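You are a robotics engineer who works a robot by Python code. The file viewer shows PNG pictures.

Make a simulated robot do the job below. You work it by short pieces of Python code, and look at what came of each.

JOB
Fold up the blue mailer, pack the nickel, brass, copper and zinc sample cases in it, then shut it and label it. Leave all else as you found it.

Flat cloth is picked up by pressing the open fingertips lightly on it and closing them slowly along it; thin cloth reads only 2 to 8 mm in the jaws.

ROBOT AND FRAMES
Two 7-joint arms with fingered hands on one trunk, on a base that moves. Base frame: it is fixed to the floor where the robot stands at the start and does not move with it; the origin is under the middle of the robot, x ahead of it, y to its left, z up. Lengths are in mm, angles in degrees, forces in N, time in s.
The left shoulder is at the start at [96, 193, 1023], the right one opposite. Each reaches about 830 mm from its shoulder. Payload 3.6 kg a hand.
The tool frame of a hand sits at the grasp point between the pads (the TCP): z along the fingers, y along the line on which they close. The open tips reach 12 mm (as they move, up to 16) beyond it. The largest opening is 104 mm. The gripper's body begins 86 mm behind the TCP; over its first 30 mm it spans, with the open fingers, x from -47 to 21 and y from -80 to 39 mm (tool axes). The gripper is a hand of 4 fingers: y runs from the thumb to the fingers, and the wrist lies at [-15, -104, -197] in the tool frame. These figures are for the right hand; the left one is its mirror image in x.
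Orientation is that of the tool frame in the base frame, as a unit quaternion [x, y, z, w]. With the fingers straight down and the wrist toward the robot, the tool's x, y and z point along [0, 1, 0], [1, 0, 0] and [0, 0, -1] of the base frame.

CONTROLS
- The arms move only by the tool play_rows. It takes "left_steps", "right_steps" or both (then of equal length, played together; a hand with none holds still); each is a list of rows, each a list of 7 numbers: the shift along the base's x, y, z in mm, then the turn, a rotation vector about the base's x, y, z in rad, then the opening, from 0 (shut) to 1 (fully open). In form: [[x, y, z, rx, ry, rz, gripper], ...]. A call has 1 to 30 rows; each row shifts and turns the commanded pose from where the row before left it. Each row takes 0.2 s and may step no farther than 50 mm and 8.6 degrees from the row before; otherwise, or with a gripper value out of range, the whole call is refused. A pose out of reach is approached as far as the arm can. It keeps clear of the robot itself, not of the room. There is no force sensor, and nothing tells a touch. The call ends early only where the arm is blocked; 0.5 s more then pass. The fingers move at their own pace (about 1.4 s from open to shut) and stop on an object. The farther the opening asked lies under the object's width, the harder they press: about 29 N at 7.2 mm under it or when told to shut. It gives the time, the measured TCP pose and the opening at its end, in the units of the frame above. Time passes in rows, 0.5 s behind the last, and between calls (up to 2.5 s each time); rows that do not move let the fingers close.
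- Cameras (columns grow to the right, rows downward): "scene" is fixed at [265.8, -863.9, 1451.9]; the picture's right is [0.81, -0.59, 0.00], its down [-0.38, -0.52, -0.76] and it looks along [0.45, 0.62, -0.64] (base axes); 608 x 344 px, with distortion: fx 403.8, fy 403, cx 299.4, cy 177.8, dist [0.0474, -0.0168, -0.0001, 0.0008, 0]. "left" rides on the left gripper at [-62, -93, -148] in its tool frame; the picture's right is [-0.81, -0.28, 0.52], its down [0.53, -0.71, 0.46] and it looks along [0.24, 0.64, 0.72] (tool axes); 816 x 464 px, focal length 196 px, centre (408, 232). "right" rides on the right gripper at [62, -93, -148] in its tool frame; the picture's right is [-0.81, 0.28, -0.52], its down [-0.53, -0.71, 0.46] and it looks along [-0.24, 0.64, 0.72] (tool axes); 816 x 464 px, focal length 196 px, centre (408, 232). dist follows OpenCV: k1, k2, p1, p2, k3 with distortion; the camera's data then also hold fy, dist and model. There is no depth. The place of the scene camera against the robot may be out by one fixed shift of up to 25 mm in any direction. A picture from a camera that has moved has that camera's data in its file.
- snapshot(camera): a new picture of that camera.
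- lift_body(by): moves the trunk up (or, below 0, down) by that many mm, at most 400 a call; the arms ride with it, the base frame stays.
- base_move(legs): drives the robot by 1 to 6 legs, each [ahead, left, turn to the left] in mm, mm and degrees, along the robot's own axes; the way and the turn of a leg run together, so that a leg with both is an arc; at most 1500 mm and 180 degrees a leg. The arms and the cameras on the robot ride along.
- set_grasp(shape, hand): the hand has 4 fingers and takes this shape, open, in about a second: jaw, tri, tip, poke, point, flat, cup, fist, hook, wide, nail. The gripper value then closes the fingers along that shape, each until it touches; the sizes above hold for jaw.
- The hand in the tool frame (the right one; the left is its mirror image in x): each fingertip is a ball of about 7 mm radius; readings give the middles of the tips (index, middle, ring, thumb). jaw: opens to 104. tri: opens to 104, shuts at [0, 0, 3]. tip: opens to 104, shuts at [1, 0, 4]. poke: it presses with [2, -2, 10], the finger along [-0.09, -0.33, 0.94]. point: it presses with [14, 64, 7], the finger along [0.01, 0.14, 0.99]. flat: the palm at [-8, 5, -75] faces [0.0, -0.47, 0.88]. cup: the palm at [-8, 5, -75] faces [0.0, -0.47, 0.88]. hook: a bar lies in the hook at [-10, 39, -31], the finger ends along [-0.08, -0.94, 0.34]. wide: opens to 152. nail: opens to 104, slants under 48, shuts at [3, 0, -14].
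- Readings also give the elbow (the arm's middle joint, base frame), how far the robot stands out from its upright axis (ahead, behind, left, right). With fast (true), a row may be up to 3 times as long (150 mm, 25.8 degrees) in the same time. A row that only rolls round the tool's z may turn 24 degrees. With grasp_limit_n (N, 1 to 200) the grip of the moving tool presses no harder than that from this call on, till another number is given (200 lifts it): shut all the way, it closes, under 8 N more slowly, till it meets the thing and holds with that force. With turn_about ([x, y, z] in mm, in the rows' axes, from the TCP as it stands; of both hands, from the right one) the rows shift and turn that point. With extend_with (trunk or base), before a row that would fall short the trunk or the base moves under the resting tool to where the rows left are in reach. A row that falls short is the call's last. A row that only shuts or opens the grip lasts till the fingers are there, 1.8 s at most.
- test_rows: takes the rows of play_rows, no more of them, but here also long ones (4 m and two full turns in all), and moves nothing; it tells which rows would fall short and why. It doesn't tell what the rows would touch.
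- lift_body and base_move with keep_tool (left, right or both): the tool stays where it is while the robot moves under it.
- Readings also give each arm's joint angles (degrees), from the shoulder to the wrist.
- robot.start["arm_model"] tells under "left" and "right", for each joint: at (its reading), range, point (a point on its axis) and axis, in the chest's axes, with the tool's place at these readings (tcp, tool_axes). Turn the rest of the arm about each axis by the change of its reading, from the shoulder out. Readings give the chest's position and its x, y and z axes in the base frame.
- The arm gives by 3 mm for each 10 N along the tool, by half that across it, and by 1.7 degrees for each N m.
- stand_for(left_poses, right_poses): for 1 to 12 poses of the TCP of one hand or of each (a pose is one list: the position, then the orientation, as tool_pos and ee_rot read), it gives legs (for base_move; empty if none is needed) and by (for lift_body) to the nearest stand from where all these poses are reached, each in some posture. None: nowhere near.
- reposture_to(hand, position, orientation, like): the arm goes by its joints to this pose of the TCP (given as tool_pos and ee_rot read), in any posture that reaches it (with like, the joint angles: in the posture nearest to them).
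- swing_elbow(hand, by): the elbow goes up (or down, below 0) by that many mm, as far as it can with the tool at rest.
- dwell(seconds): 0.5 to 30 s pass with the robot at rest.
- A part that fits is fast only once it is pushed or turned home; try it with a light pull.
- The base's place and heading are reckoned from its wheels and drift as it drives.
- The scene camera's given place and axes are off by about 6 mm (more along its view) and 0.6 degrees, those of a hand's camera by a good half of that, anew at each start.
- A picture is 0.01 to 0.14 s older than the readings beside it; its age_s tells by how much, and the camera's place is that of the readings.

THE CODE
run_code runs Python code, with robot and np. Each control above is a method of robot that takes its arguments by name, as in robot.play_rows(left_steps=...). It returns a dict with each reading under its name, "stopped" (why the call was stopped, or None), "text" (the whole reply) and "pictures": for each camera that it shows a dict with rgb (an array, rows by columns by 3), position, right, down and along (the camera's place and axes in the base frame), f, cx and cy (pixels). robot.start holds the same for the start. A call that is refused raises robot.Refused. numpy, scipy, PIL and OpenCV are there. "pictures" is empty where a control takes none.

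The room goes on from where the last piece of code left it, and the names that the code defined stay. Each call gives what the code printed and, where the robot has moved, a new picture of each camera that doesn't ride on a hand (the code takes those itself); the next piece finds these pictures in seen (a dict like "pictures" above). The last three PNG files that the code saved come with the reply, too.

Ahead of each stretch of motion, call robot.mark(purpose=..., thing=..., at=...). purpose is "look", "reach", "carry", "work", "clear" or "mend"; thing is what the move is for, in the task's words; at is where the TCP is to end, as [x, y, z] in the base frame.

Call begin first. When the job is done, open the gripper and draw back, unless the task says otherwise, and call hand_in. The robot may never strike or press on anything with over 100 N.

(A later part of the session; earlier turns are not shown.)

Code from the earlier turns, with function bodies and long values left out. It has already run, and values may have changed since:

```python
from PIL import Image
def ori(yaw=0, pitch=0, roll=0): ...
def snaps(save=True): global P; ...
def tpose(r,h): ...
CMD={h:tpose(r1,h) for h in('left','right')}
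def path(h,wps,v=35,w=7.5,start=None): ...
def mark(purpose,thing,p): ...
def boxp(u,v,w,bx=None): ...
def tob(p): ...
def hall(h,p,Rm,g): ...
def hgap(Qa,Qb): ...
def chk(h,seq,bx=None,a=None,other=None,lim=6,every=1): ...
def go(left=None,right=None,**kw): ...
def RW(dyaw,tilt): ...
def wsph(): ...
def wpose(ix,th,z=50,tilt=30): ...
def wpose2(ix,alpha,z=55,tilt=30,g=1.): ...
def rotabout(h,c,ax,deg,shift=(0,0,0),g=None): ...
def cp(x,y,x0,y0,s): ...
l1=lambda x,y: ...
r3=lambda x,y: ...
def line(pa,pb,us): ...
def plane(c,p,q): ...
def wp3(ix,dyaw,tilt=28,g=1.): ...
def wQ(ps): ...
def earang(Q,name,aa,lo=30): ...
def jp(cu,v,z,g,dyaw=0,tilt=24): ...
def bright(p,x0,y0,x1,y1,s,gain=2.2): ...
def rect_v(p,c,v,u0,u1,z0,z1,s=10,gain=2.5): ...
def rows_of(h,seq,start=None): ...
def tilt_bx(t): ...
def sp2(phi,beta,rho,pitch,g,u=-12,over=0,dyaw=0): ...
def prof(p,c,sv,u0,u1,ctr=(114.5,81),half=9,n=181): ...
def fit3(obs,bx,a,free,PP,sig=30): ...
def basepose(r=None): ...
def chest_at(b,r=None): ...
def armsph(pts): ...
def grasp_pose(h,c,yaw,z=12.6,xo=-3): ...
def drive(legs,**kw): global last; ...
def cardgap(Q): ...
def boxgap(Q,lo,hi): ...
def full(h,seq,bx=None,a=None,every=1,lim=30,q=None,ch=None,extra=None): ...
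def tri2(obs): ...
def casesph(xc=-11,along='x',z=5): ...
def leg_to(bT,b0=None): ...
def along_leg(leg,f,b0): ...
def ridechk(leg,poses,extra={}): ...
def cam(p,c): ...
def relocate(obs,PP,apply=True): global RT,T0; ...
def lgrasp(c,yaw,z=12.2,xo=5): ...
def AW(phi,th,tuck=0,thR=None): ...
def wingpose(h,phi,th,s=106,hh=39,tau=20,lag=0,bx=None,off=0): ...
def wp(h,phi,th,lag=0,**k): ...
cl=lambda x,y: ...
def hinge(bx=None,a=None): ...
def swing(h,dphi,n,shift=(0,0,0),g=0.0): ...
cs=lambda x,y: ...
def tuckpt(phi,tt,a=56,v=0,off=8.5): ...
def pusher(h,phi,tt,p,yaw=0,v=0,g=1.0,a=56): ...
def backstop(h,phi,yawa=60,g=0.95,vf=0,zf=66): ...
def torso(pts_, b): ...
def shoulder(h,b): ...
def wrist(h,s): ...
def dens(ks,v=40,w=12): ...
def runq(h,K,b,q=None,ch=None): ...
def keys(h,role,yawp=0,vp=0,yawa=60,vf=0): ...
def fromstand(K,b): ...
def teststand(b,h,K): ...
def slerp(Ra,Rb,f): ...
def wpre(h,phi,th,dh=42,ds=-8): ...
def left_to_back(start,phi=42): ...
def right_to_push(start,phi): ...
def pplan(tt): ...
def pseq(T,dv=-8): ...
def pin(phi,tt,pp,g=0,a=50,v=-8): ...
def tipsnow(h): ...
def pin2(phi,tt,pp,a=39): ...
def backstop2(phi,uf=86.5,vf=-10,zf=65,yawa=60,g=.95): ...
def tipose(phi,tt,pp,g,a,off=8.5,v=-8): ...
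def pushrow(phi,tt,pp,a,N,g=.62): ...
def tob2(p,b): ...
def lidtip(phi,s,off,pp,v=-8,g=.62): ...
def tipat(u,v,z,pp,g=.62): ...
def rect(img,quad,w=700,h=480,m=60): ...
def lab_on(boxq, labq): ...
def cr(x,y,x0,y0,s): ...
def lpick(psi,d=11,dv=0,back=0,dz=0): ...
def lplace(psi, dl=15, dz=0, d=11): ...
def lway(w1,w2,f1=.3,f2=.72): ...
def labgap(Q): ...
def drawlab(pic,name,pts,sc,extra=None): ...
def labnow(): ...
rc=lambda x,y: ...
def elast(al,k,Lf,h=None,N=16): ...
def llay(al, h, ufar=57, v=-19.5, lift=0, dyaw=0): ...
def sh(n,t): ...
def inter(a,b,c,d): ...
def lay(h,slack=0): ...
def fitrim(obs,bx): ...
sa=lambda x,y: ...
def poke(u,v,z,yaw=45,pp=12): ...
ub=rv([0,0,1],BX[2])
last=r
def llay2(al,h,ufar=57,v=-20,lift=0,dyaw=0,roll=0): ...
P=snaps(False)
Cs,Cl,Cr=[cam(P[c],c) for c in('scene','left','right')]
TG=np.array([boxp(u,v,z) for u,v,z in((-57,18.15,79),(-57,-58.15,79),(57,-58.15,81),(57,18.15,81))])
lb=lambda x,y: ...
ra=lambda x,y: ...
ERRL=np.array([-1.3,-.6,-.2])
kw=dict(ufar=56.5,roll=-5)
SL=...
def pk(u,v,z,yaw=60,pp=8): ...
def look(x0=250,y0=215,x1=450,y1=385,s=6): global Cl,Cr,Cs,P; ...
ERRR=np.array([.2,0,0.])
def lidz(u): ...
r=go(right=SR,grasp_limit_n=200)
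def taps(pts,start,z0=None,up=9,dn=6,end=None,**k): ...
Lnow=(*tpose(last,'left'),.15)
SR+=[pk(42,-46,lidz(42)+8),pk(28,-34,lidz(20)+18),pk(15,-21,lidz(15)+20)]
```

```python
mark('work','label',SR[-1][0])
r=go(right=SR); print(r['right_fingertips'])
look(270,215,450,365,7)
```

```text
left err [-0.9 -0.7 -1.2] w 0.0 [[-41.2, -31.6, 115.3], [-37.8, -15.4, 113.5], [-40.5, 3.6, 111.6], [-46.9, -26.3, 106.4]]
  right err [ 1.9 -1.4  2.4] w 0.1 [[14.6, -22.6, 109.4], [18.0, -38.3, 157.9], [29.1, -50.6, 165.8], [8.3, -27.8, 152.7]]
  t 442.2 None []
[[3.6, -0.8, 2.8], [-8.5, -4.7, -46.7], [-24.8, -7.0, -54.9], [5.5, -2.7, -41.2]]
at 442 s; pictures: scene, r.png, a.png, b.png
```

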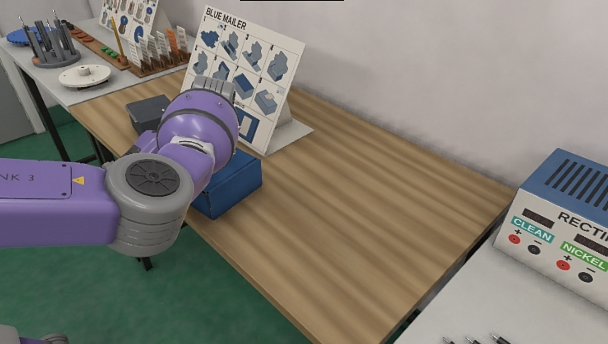

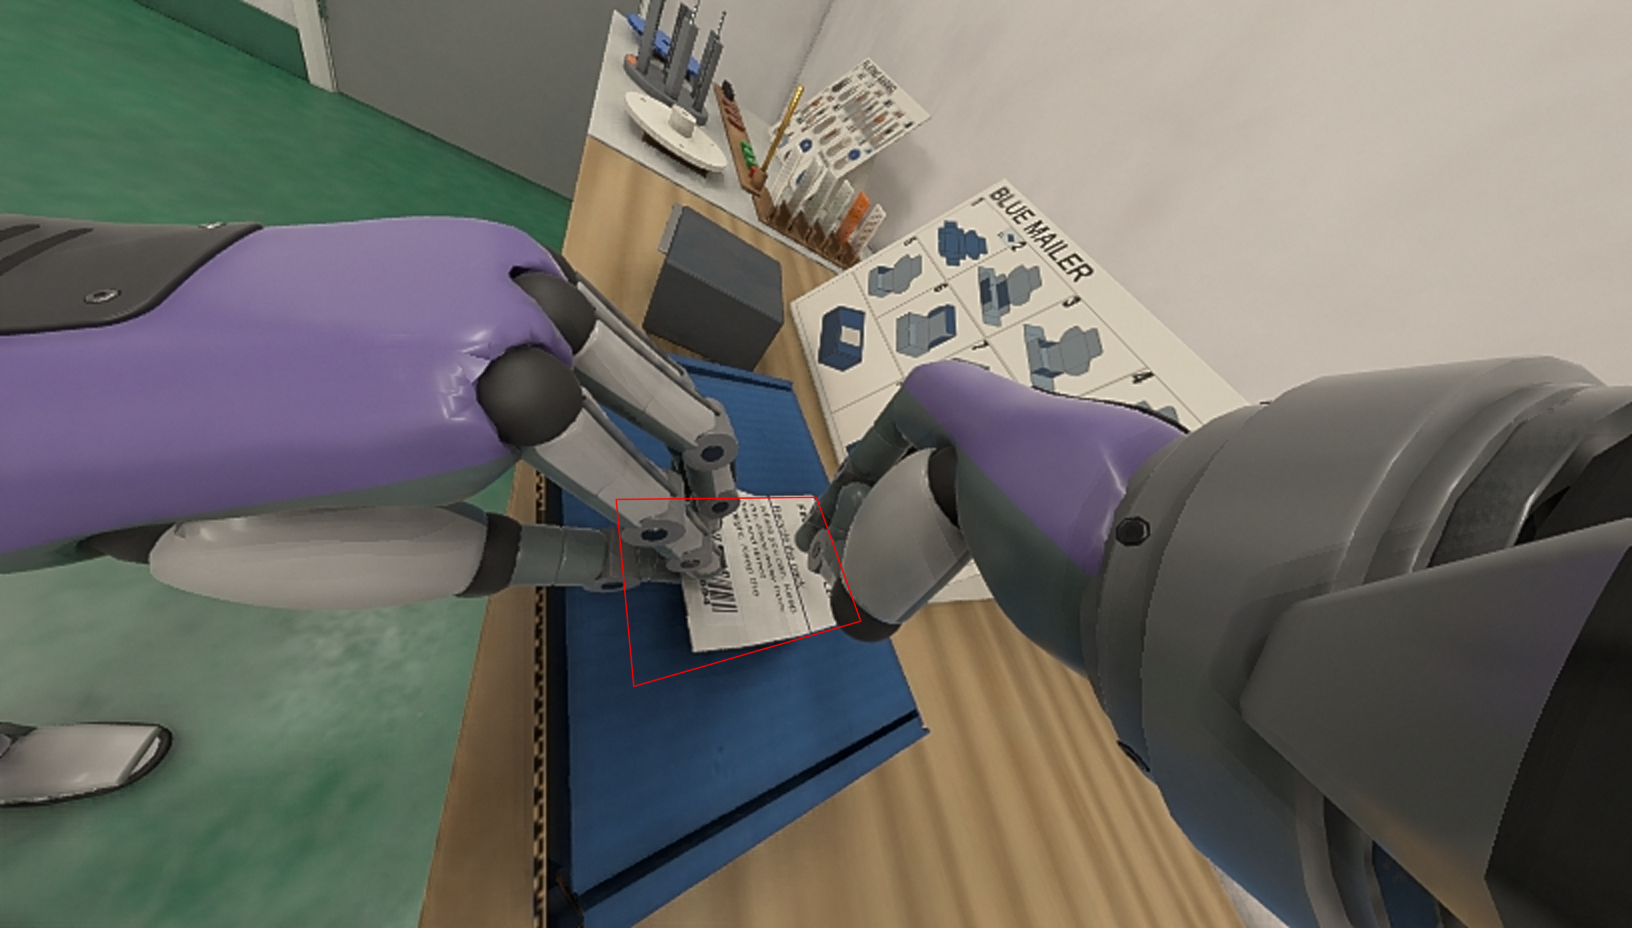

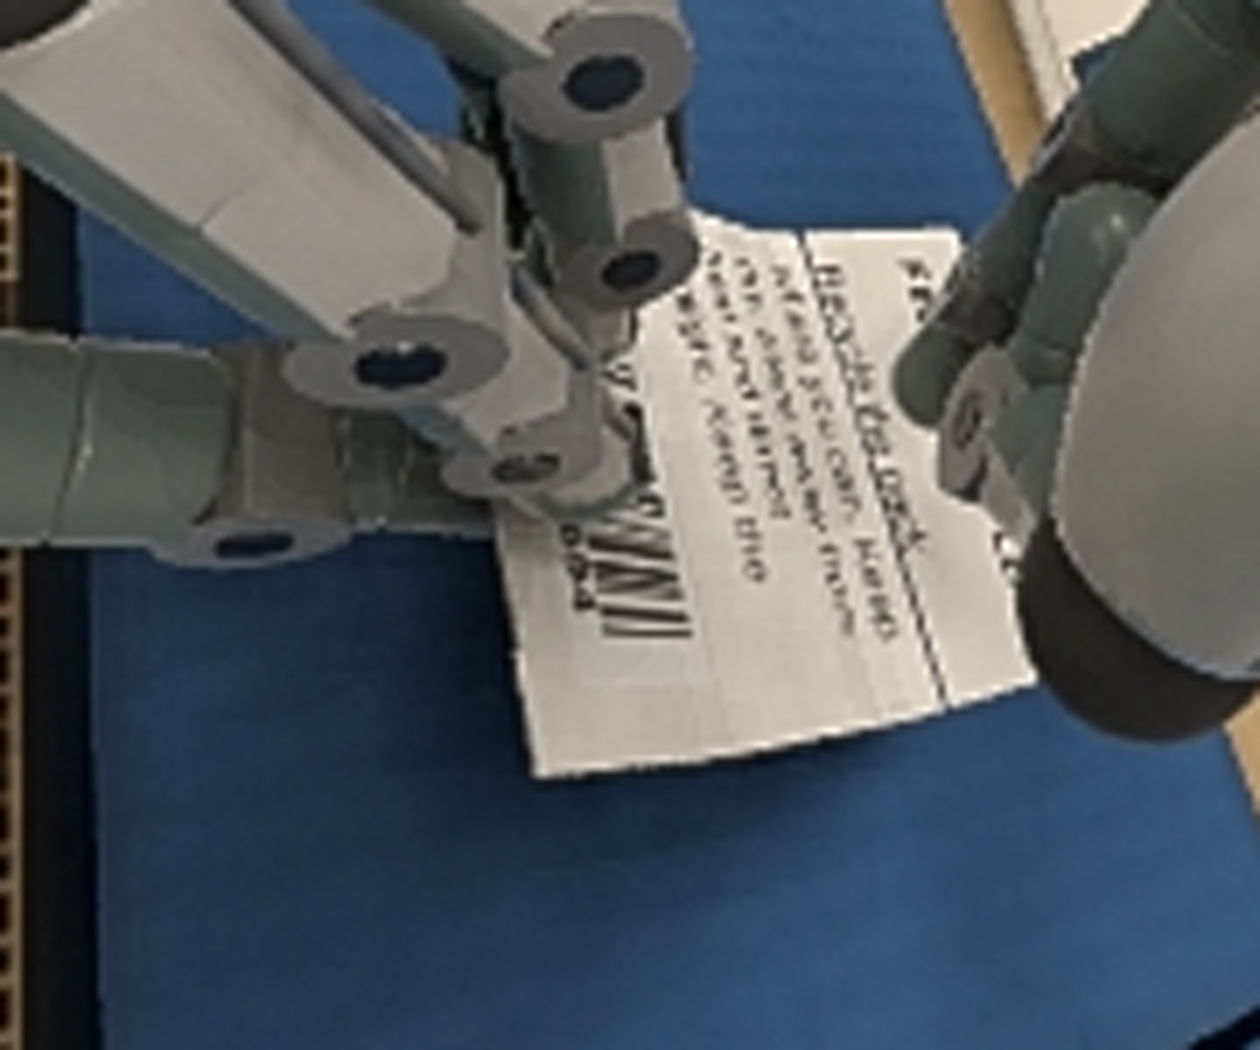

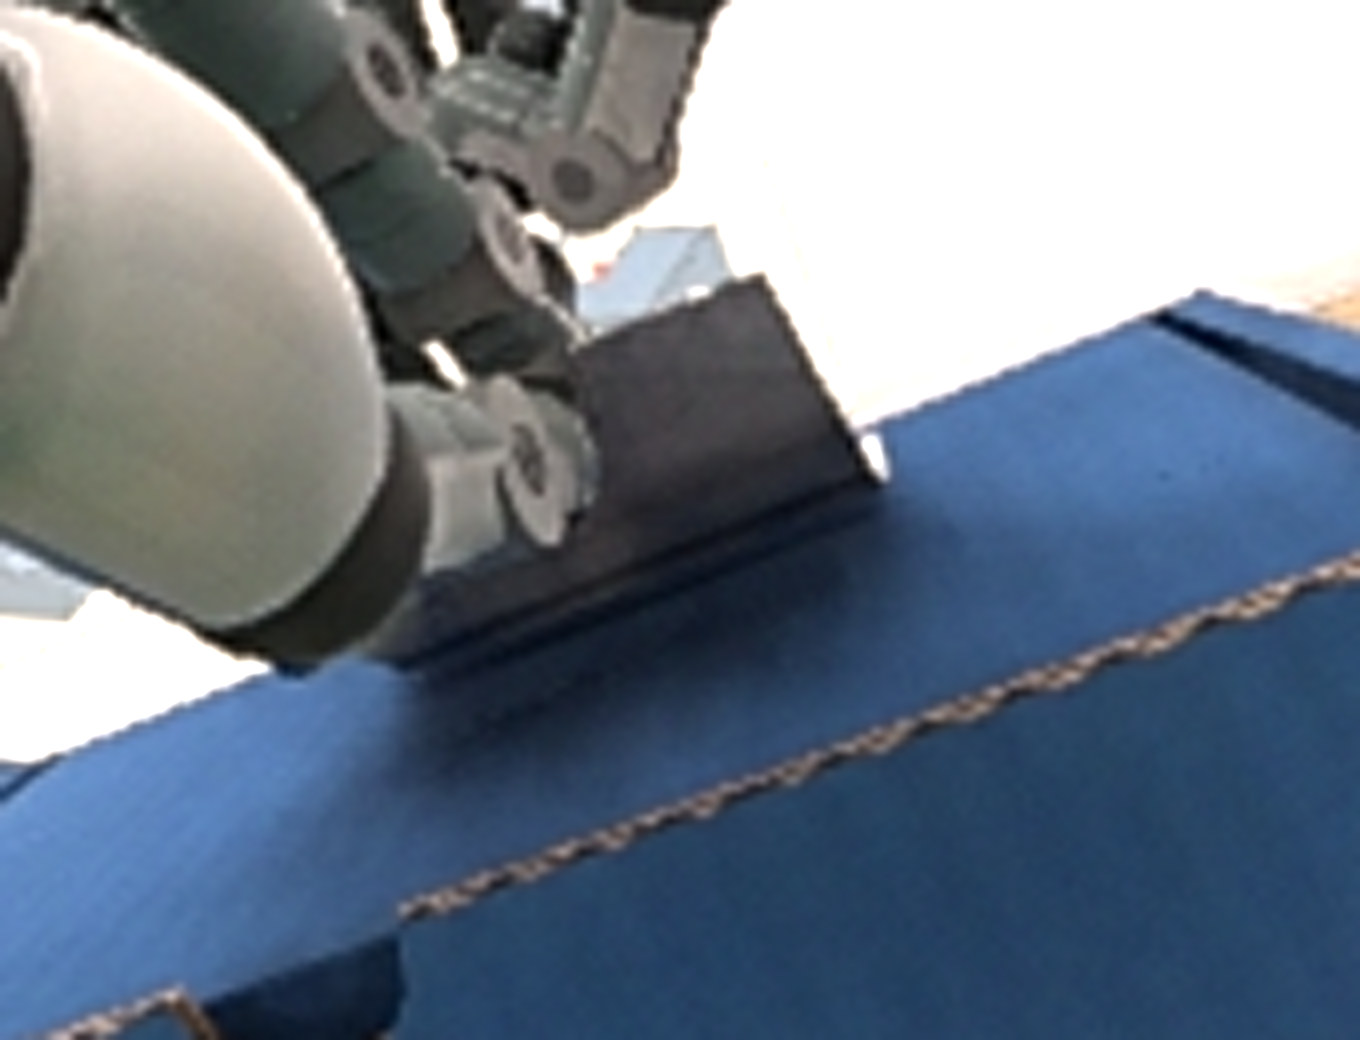

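```python
pl_,Rl_=CMD['left']; p1=pl_+ub@[2.5,0,0]
QL=hall('left',p1+ERRL,Rl_,.15); QR=hall('right',*pk(16,-20.5,73)[:2],0)
D=np.linalg.norm(QL[:,None,:3]-QR[None,:,:3],axis=2)-QL[:,None,3]-QR[None,:,3]; i,j=np.unravel_index(D.argmin(),D.shape); print(D.min().round(1),tob(QL[i,:3]).round(),QL[i,3],tob(QR[j,:3]).round(),QR[j,3])
if D.min()>6:
    mark('work','label',pk(16,-20.5,73)[0])
    r=go(left=[(p1,Rl_,.12)]*3)
    print(r['left_gripper_width'],r['left_fingertips'])
    look(270,215,450,365,7)
```

```text
12.2 [-32. -29. 133.] 7.2 [ -2. -41. 139.] 14.111111111111112
  left err [-1.4 -0.5 -0.4] w 14.2 [[-34.5, -29.8, 123.9], [-33.4, -13.5, 122.5], [-33.4, 3.2, 121.2], [-47.6, -27.1, 99.0]]
  right err [ 2.1 -1.6  2.5] w 0.1 [[14.8, -22.7, 109.5], [18.2, -38.5, 158.0], [29.4, -50.8, 165.8], [8.5, -28.0, 152.8]]
  t 443.2 None []
14.2 [[-5.6, 9.9, 2.9], [10.8, 10.3, 2.2], [27.5, 10.2, 0.5], [-1.0, -17.9, 3.6]]
at 443 s; pictures: scene, r.png, a.png, b.png
```

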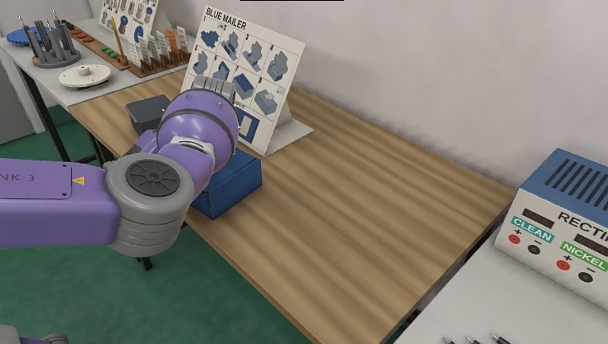

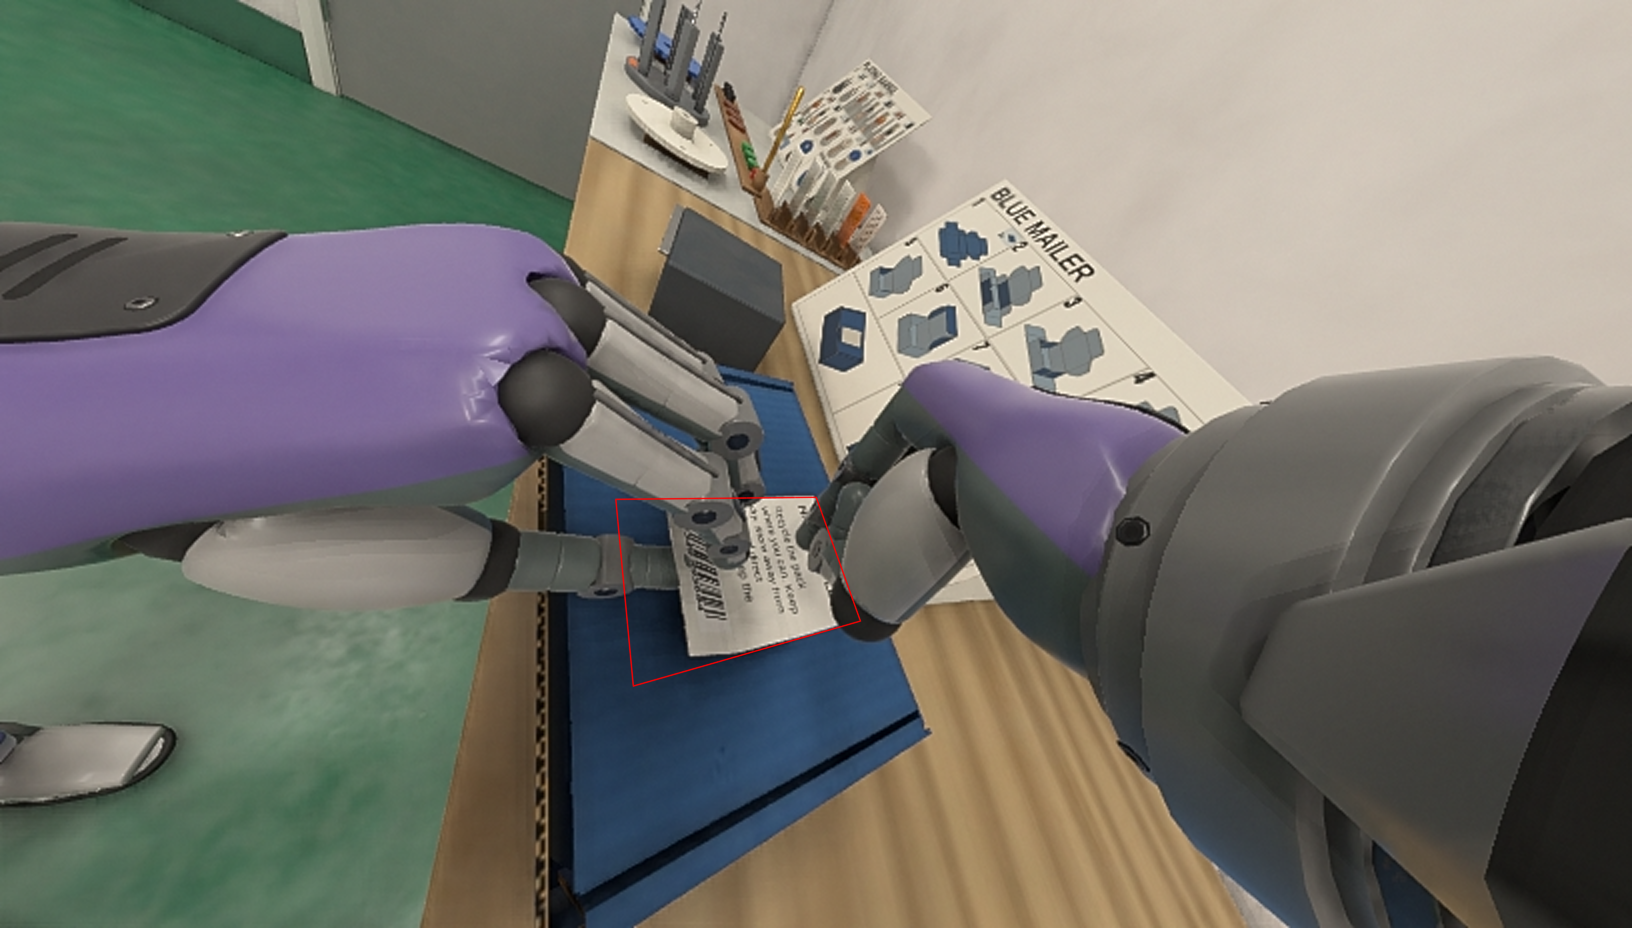

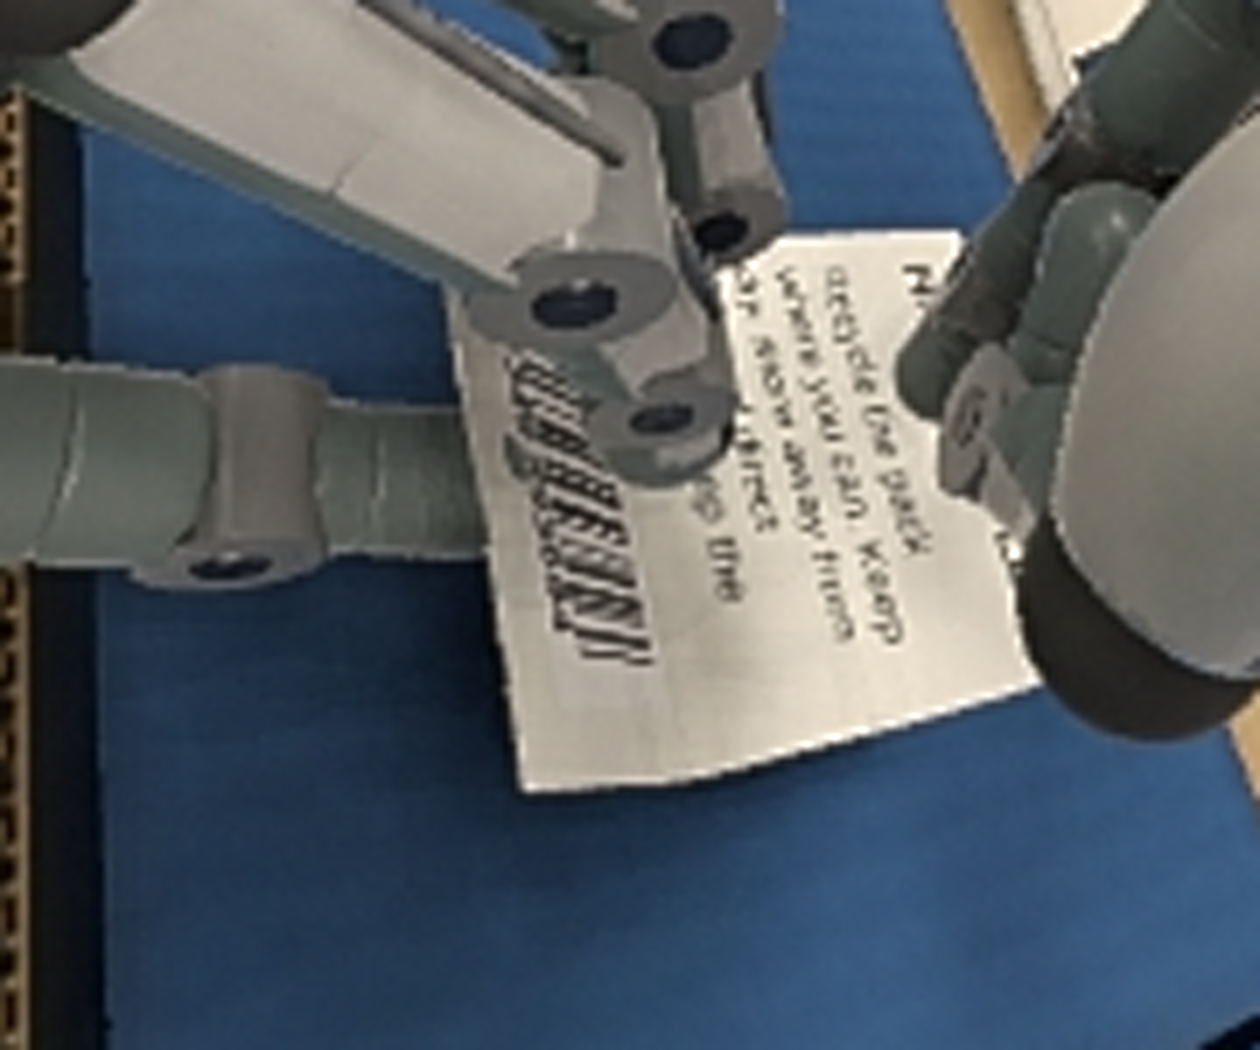

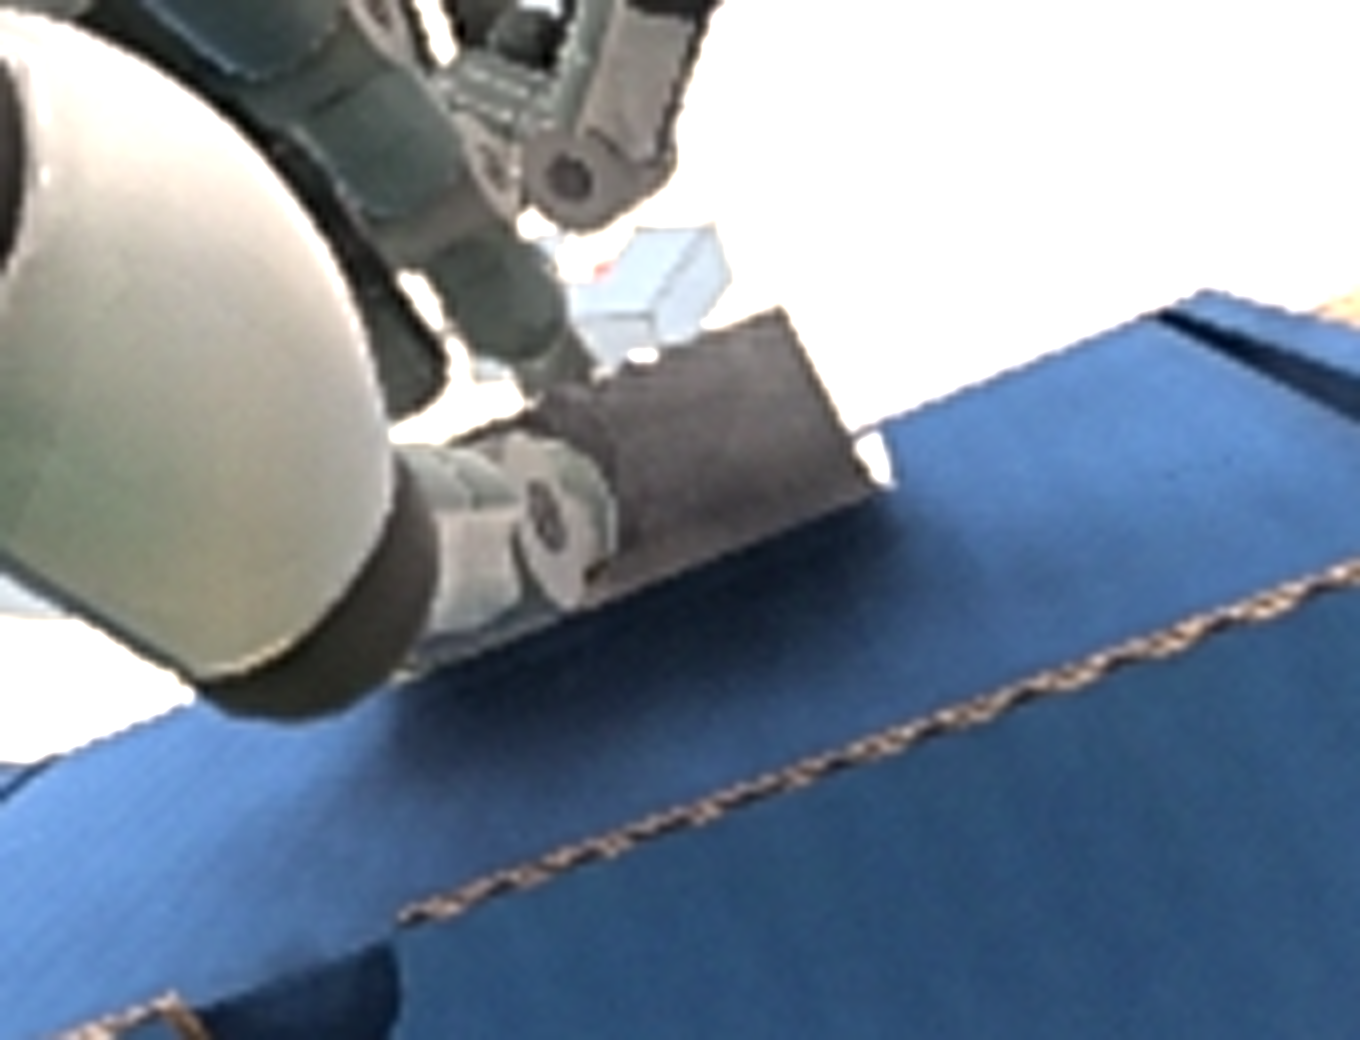

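```python
SR=path('right',[(*pk(15,-20.5,lidz(15)+3),1),(*pk(15,-20.5,lidz(15)-8.5),2)])
mark('work','label',SR[-1][0])
r=go(right=SR)
if 4<(tpose(r,'right')[0]-CMD['right'][0])[2]<10:
    pl_,Rl_=CMD['left']; mark('clear','label',pl_+ub@[-12,0,-1])
    r=go(left=path('left',[(pl_+ub@[-12,0,-1],Rl_,.12,4)]))
look(270,215,450,365,7)
```

```text
left err [-2.7  1.   0.4] w 13.5 [[-33.1, -29.0, 127.0], [-31.5, -11.5, 124.5], [-33.3, 4.9, 125.5], [-48.4, -23.6, 99.1]]
  right err [2.2 1.8 7.8] w 0.1 [[14.6, -19.6, 87.1], [18.0, -34.9, 134.7], [29.1, -47.3, 142.5], [8.3, -24.4, 129.5]]
  t 444.4 None []
  left err [-0.8 -0.6 -0.1] w 14.5 [[-43.2, -30.7, 125.5], [-41.6, -13.1, 123.0], [-43.4, 3.3, 124.0], [-59.2, -26.5, 98.0]]
  right err [0.8 1.6 7.5] w 0.1 [[13.1, -19.9, 86.8], [16.7, -35.1, 134.4], [27.8, -47.5, 142.2], [5.6, -25.4, 128.7]]
  t 445.7 None []
at 446 s; pictures: scene, r.png, a.png, b.png
```

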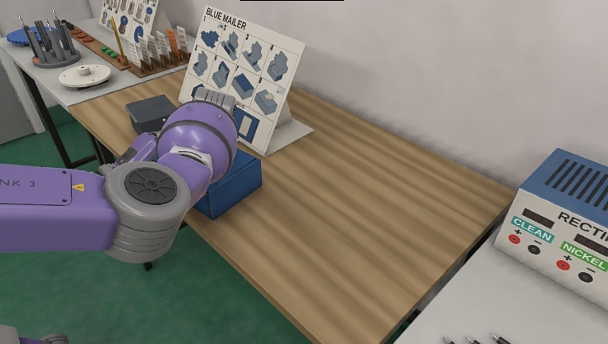

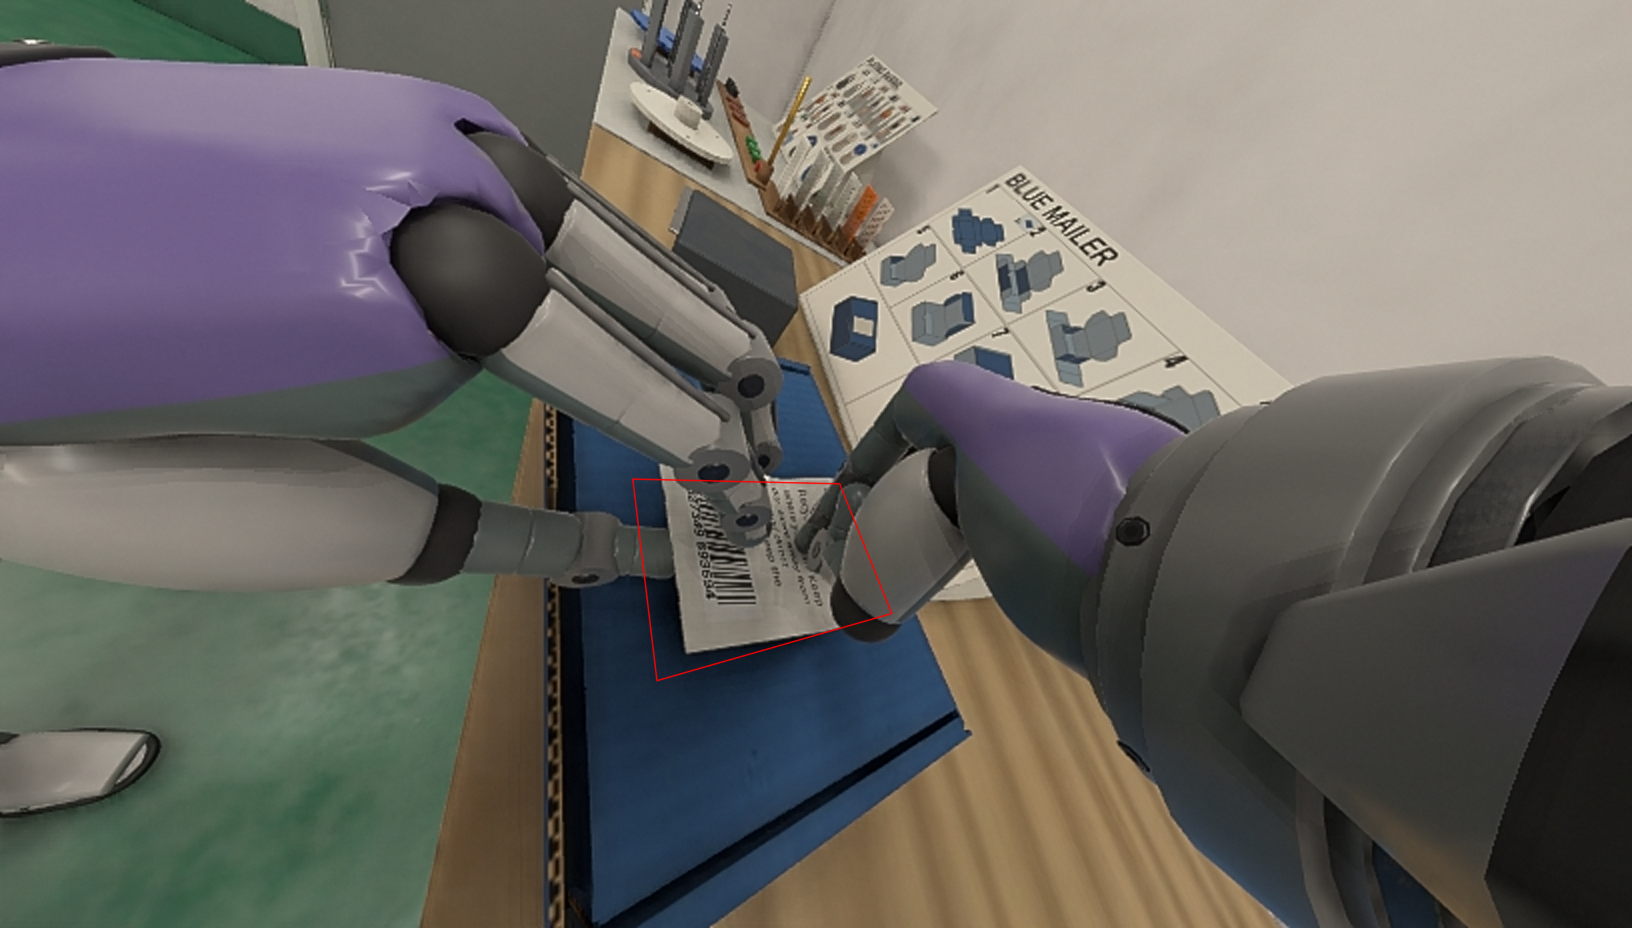

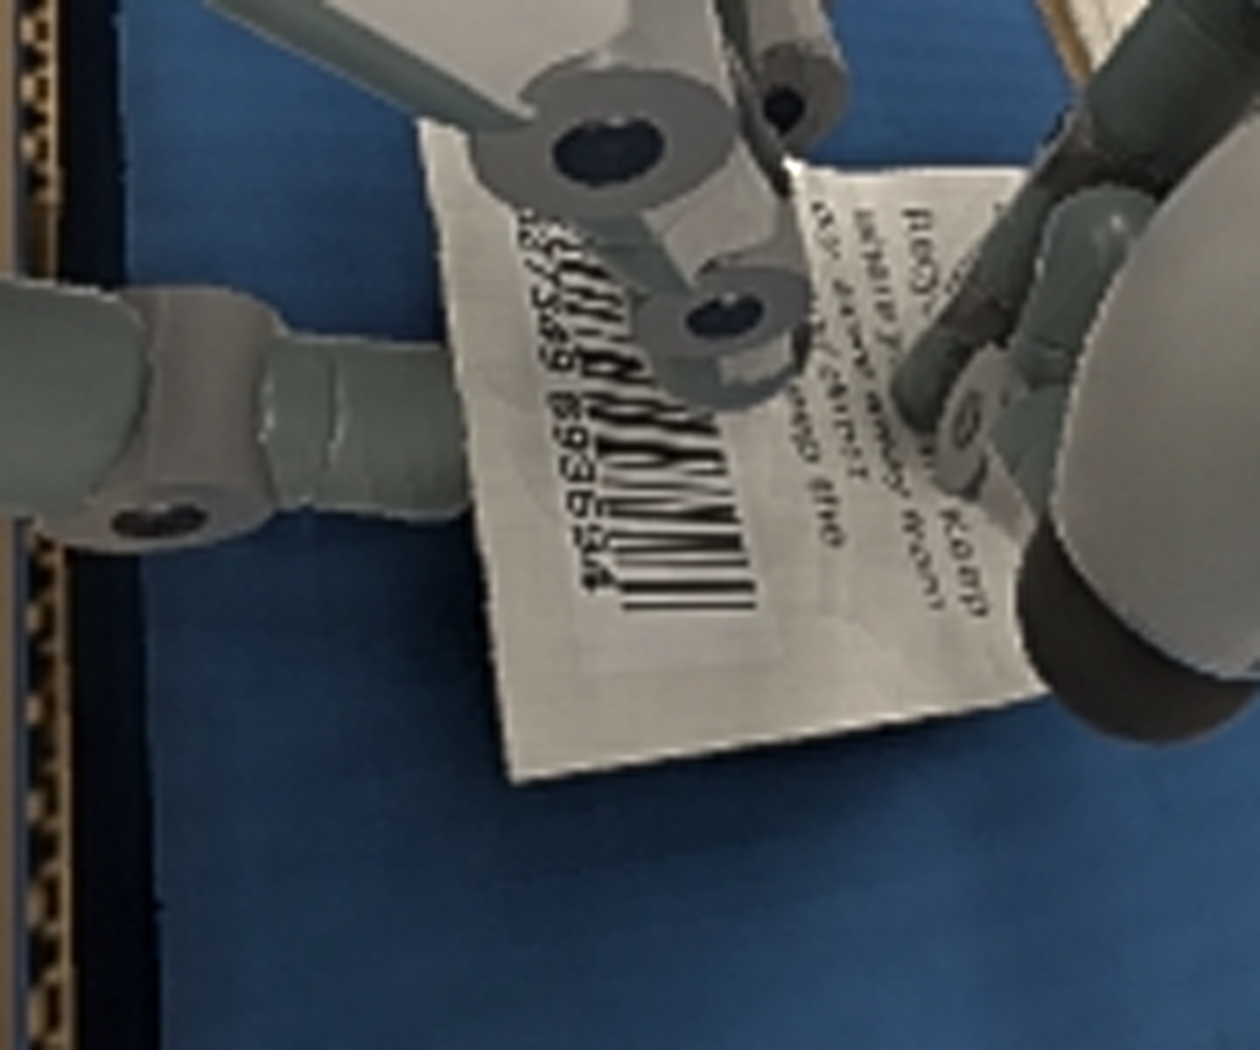

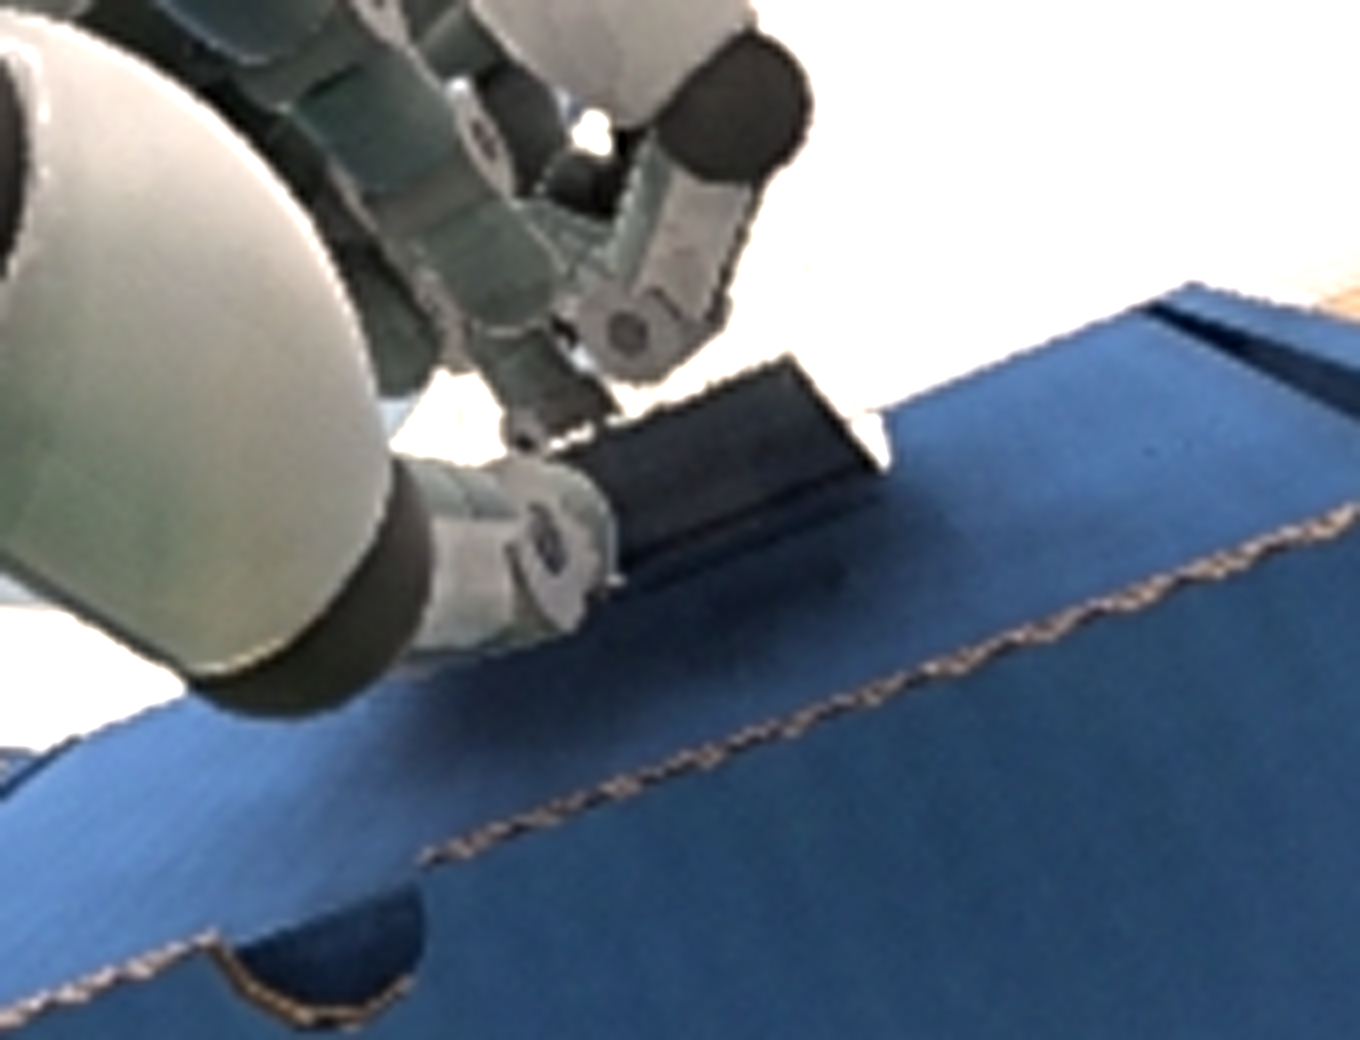

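```python
pl_,Rl_=CMD['left']; mark('clear','label',pl_+ub@[-16,0,0])
r=go(left=path('left',[(pl_+ub@[-16,0,0],Rl_,.12,4)]))
look(270,215,450,365,7)
```

```text
left err [-2.6 -0.5  0.6] w 11.4 [[-61.0, -30.5, 126.2], [-59.5, -12.9, 123.6], [-61.3, 3.5, 124.7], [-75.7, -25.8, 101.6]]
  right err [0.  1.1 7.6] w 0.1 [[14.1, -20.2, 87.6], [16.0, -35.6, 134.5], [27.1, -48.0, 142.3], [5.6, -24.8, 128.8]]
  t 447.0 None []
at 447 s; pictures: scene, r.png, a.png, b.png
```

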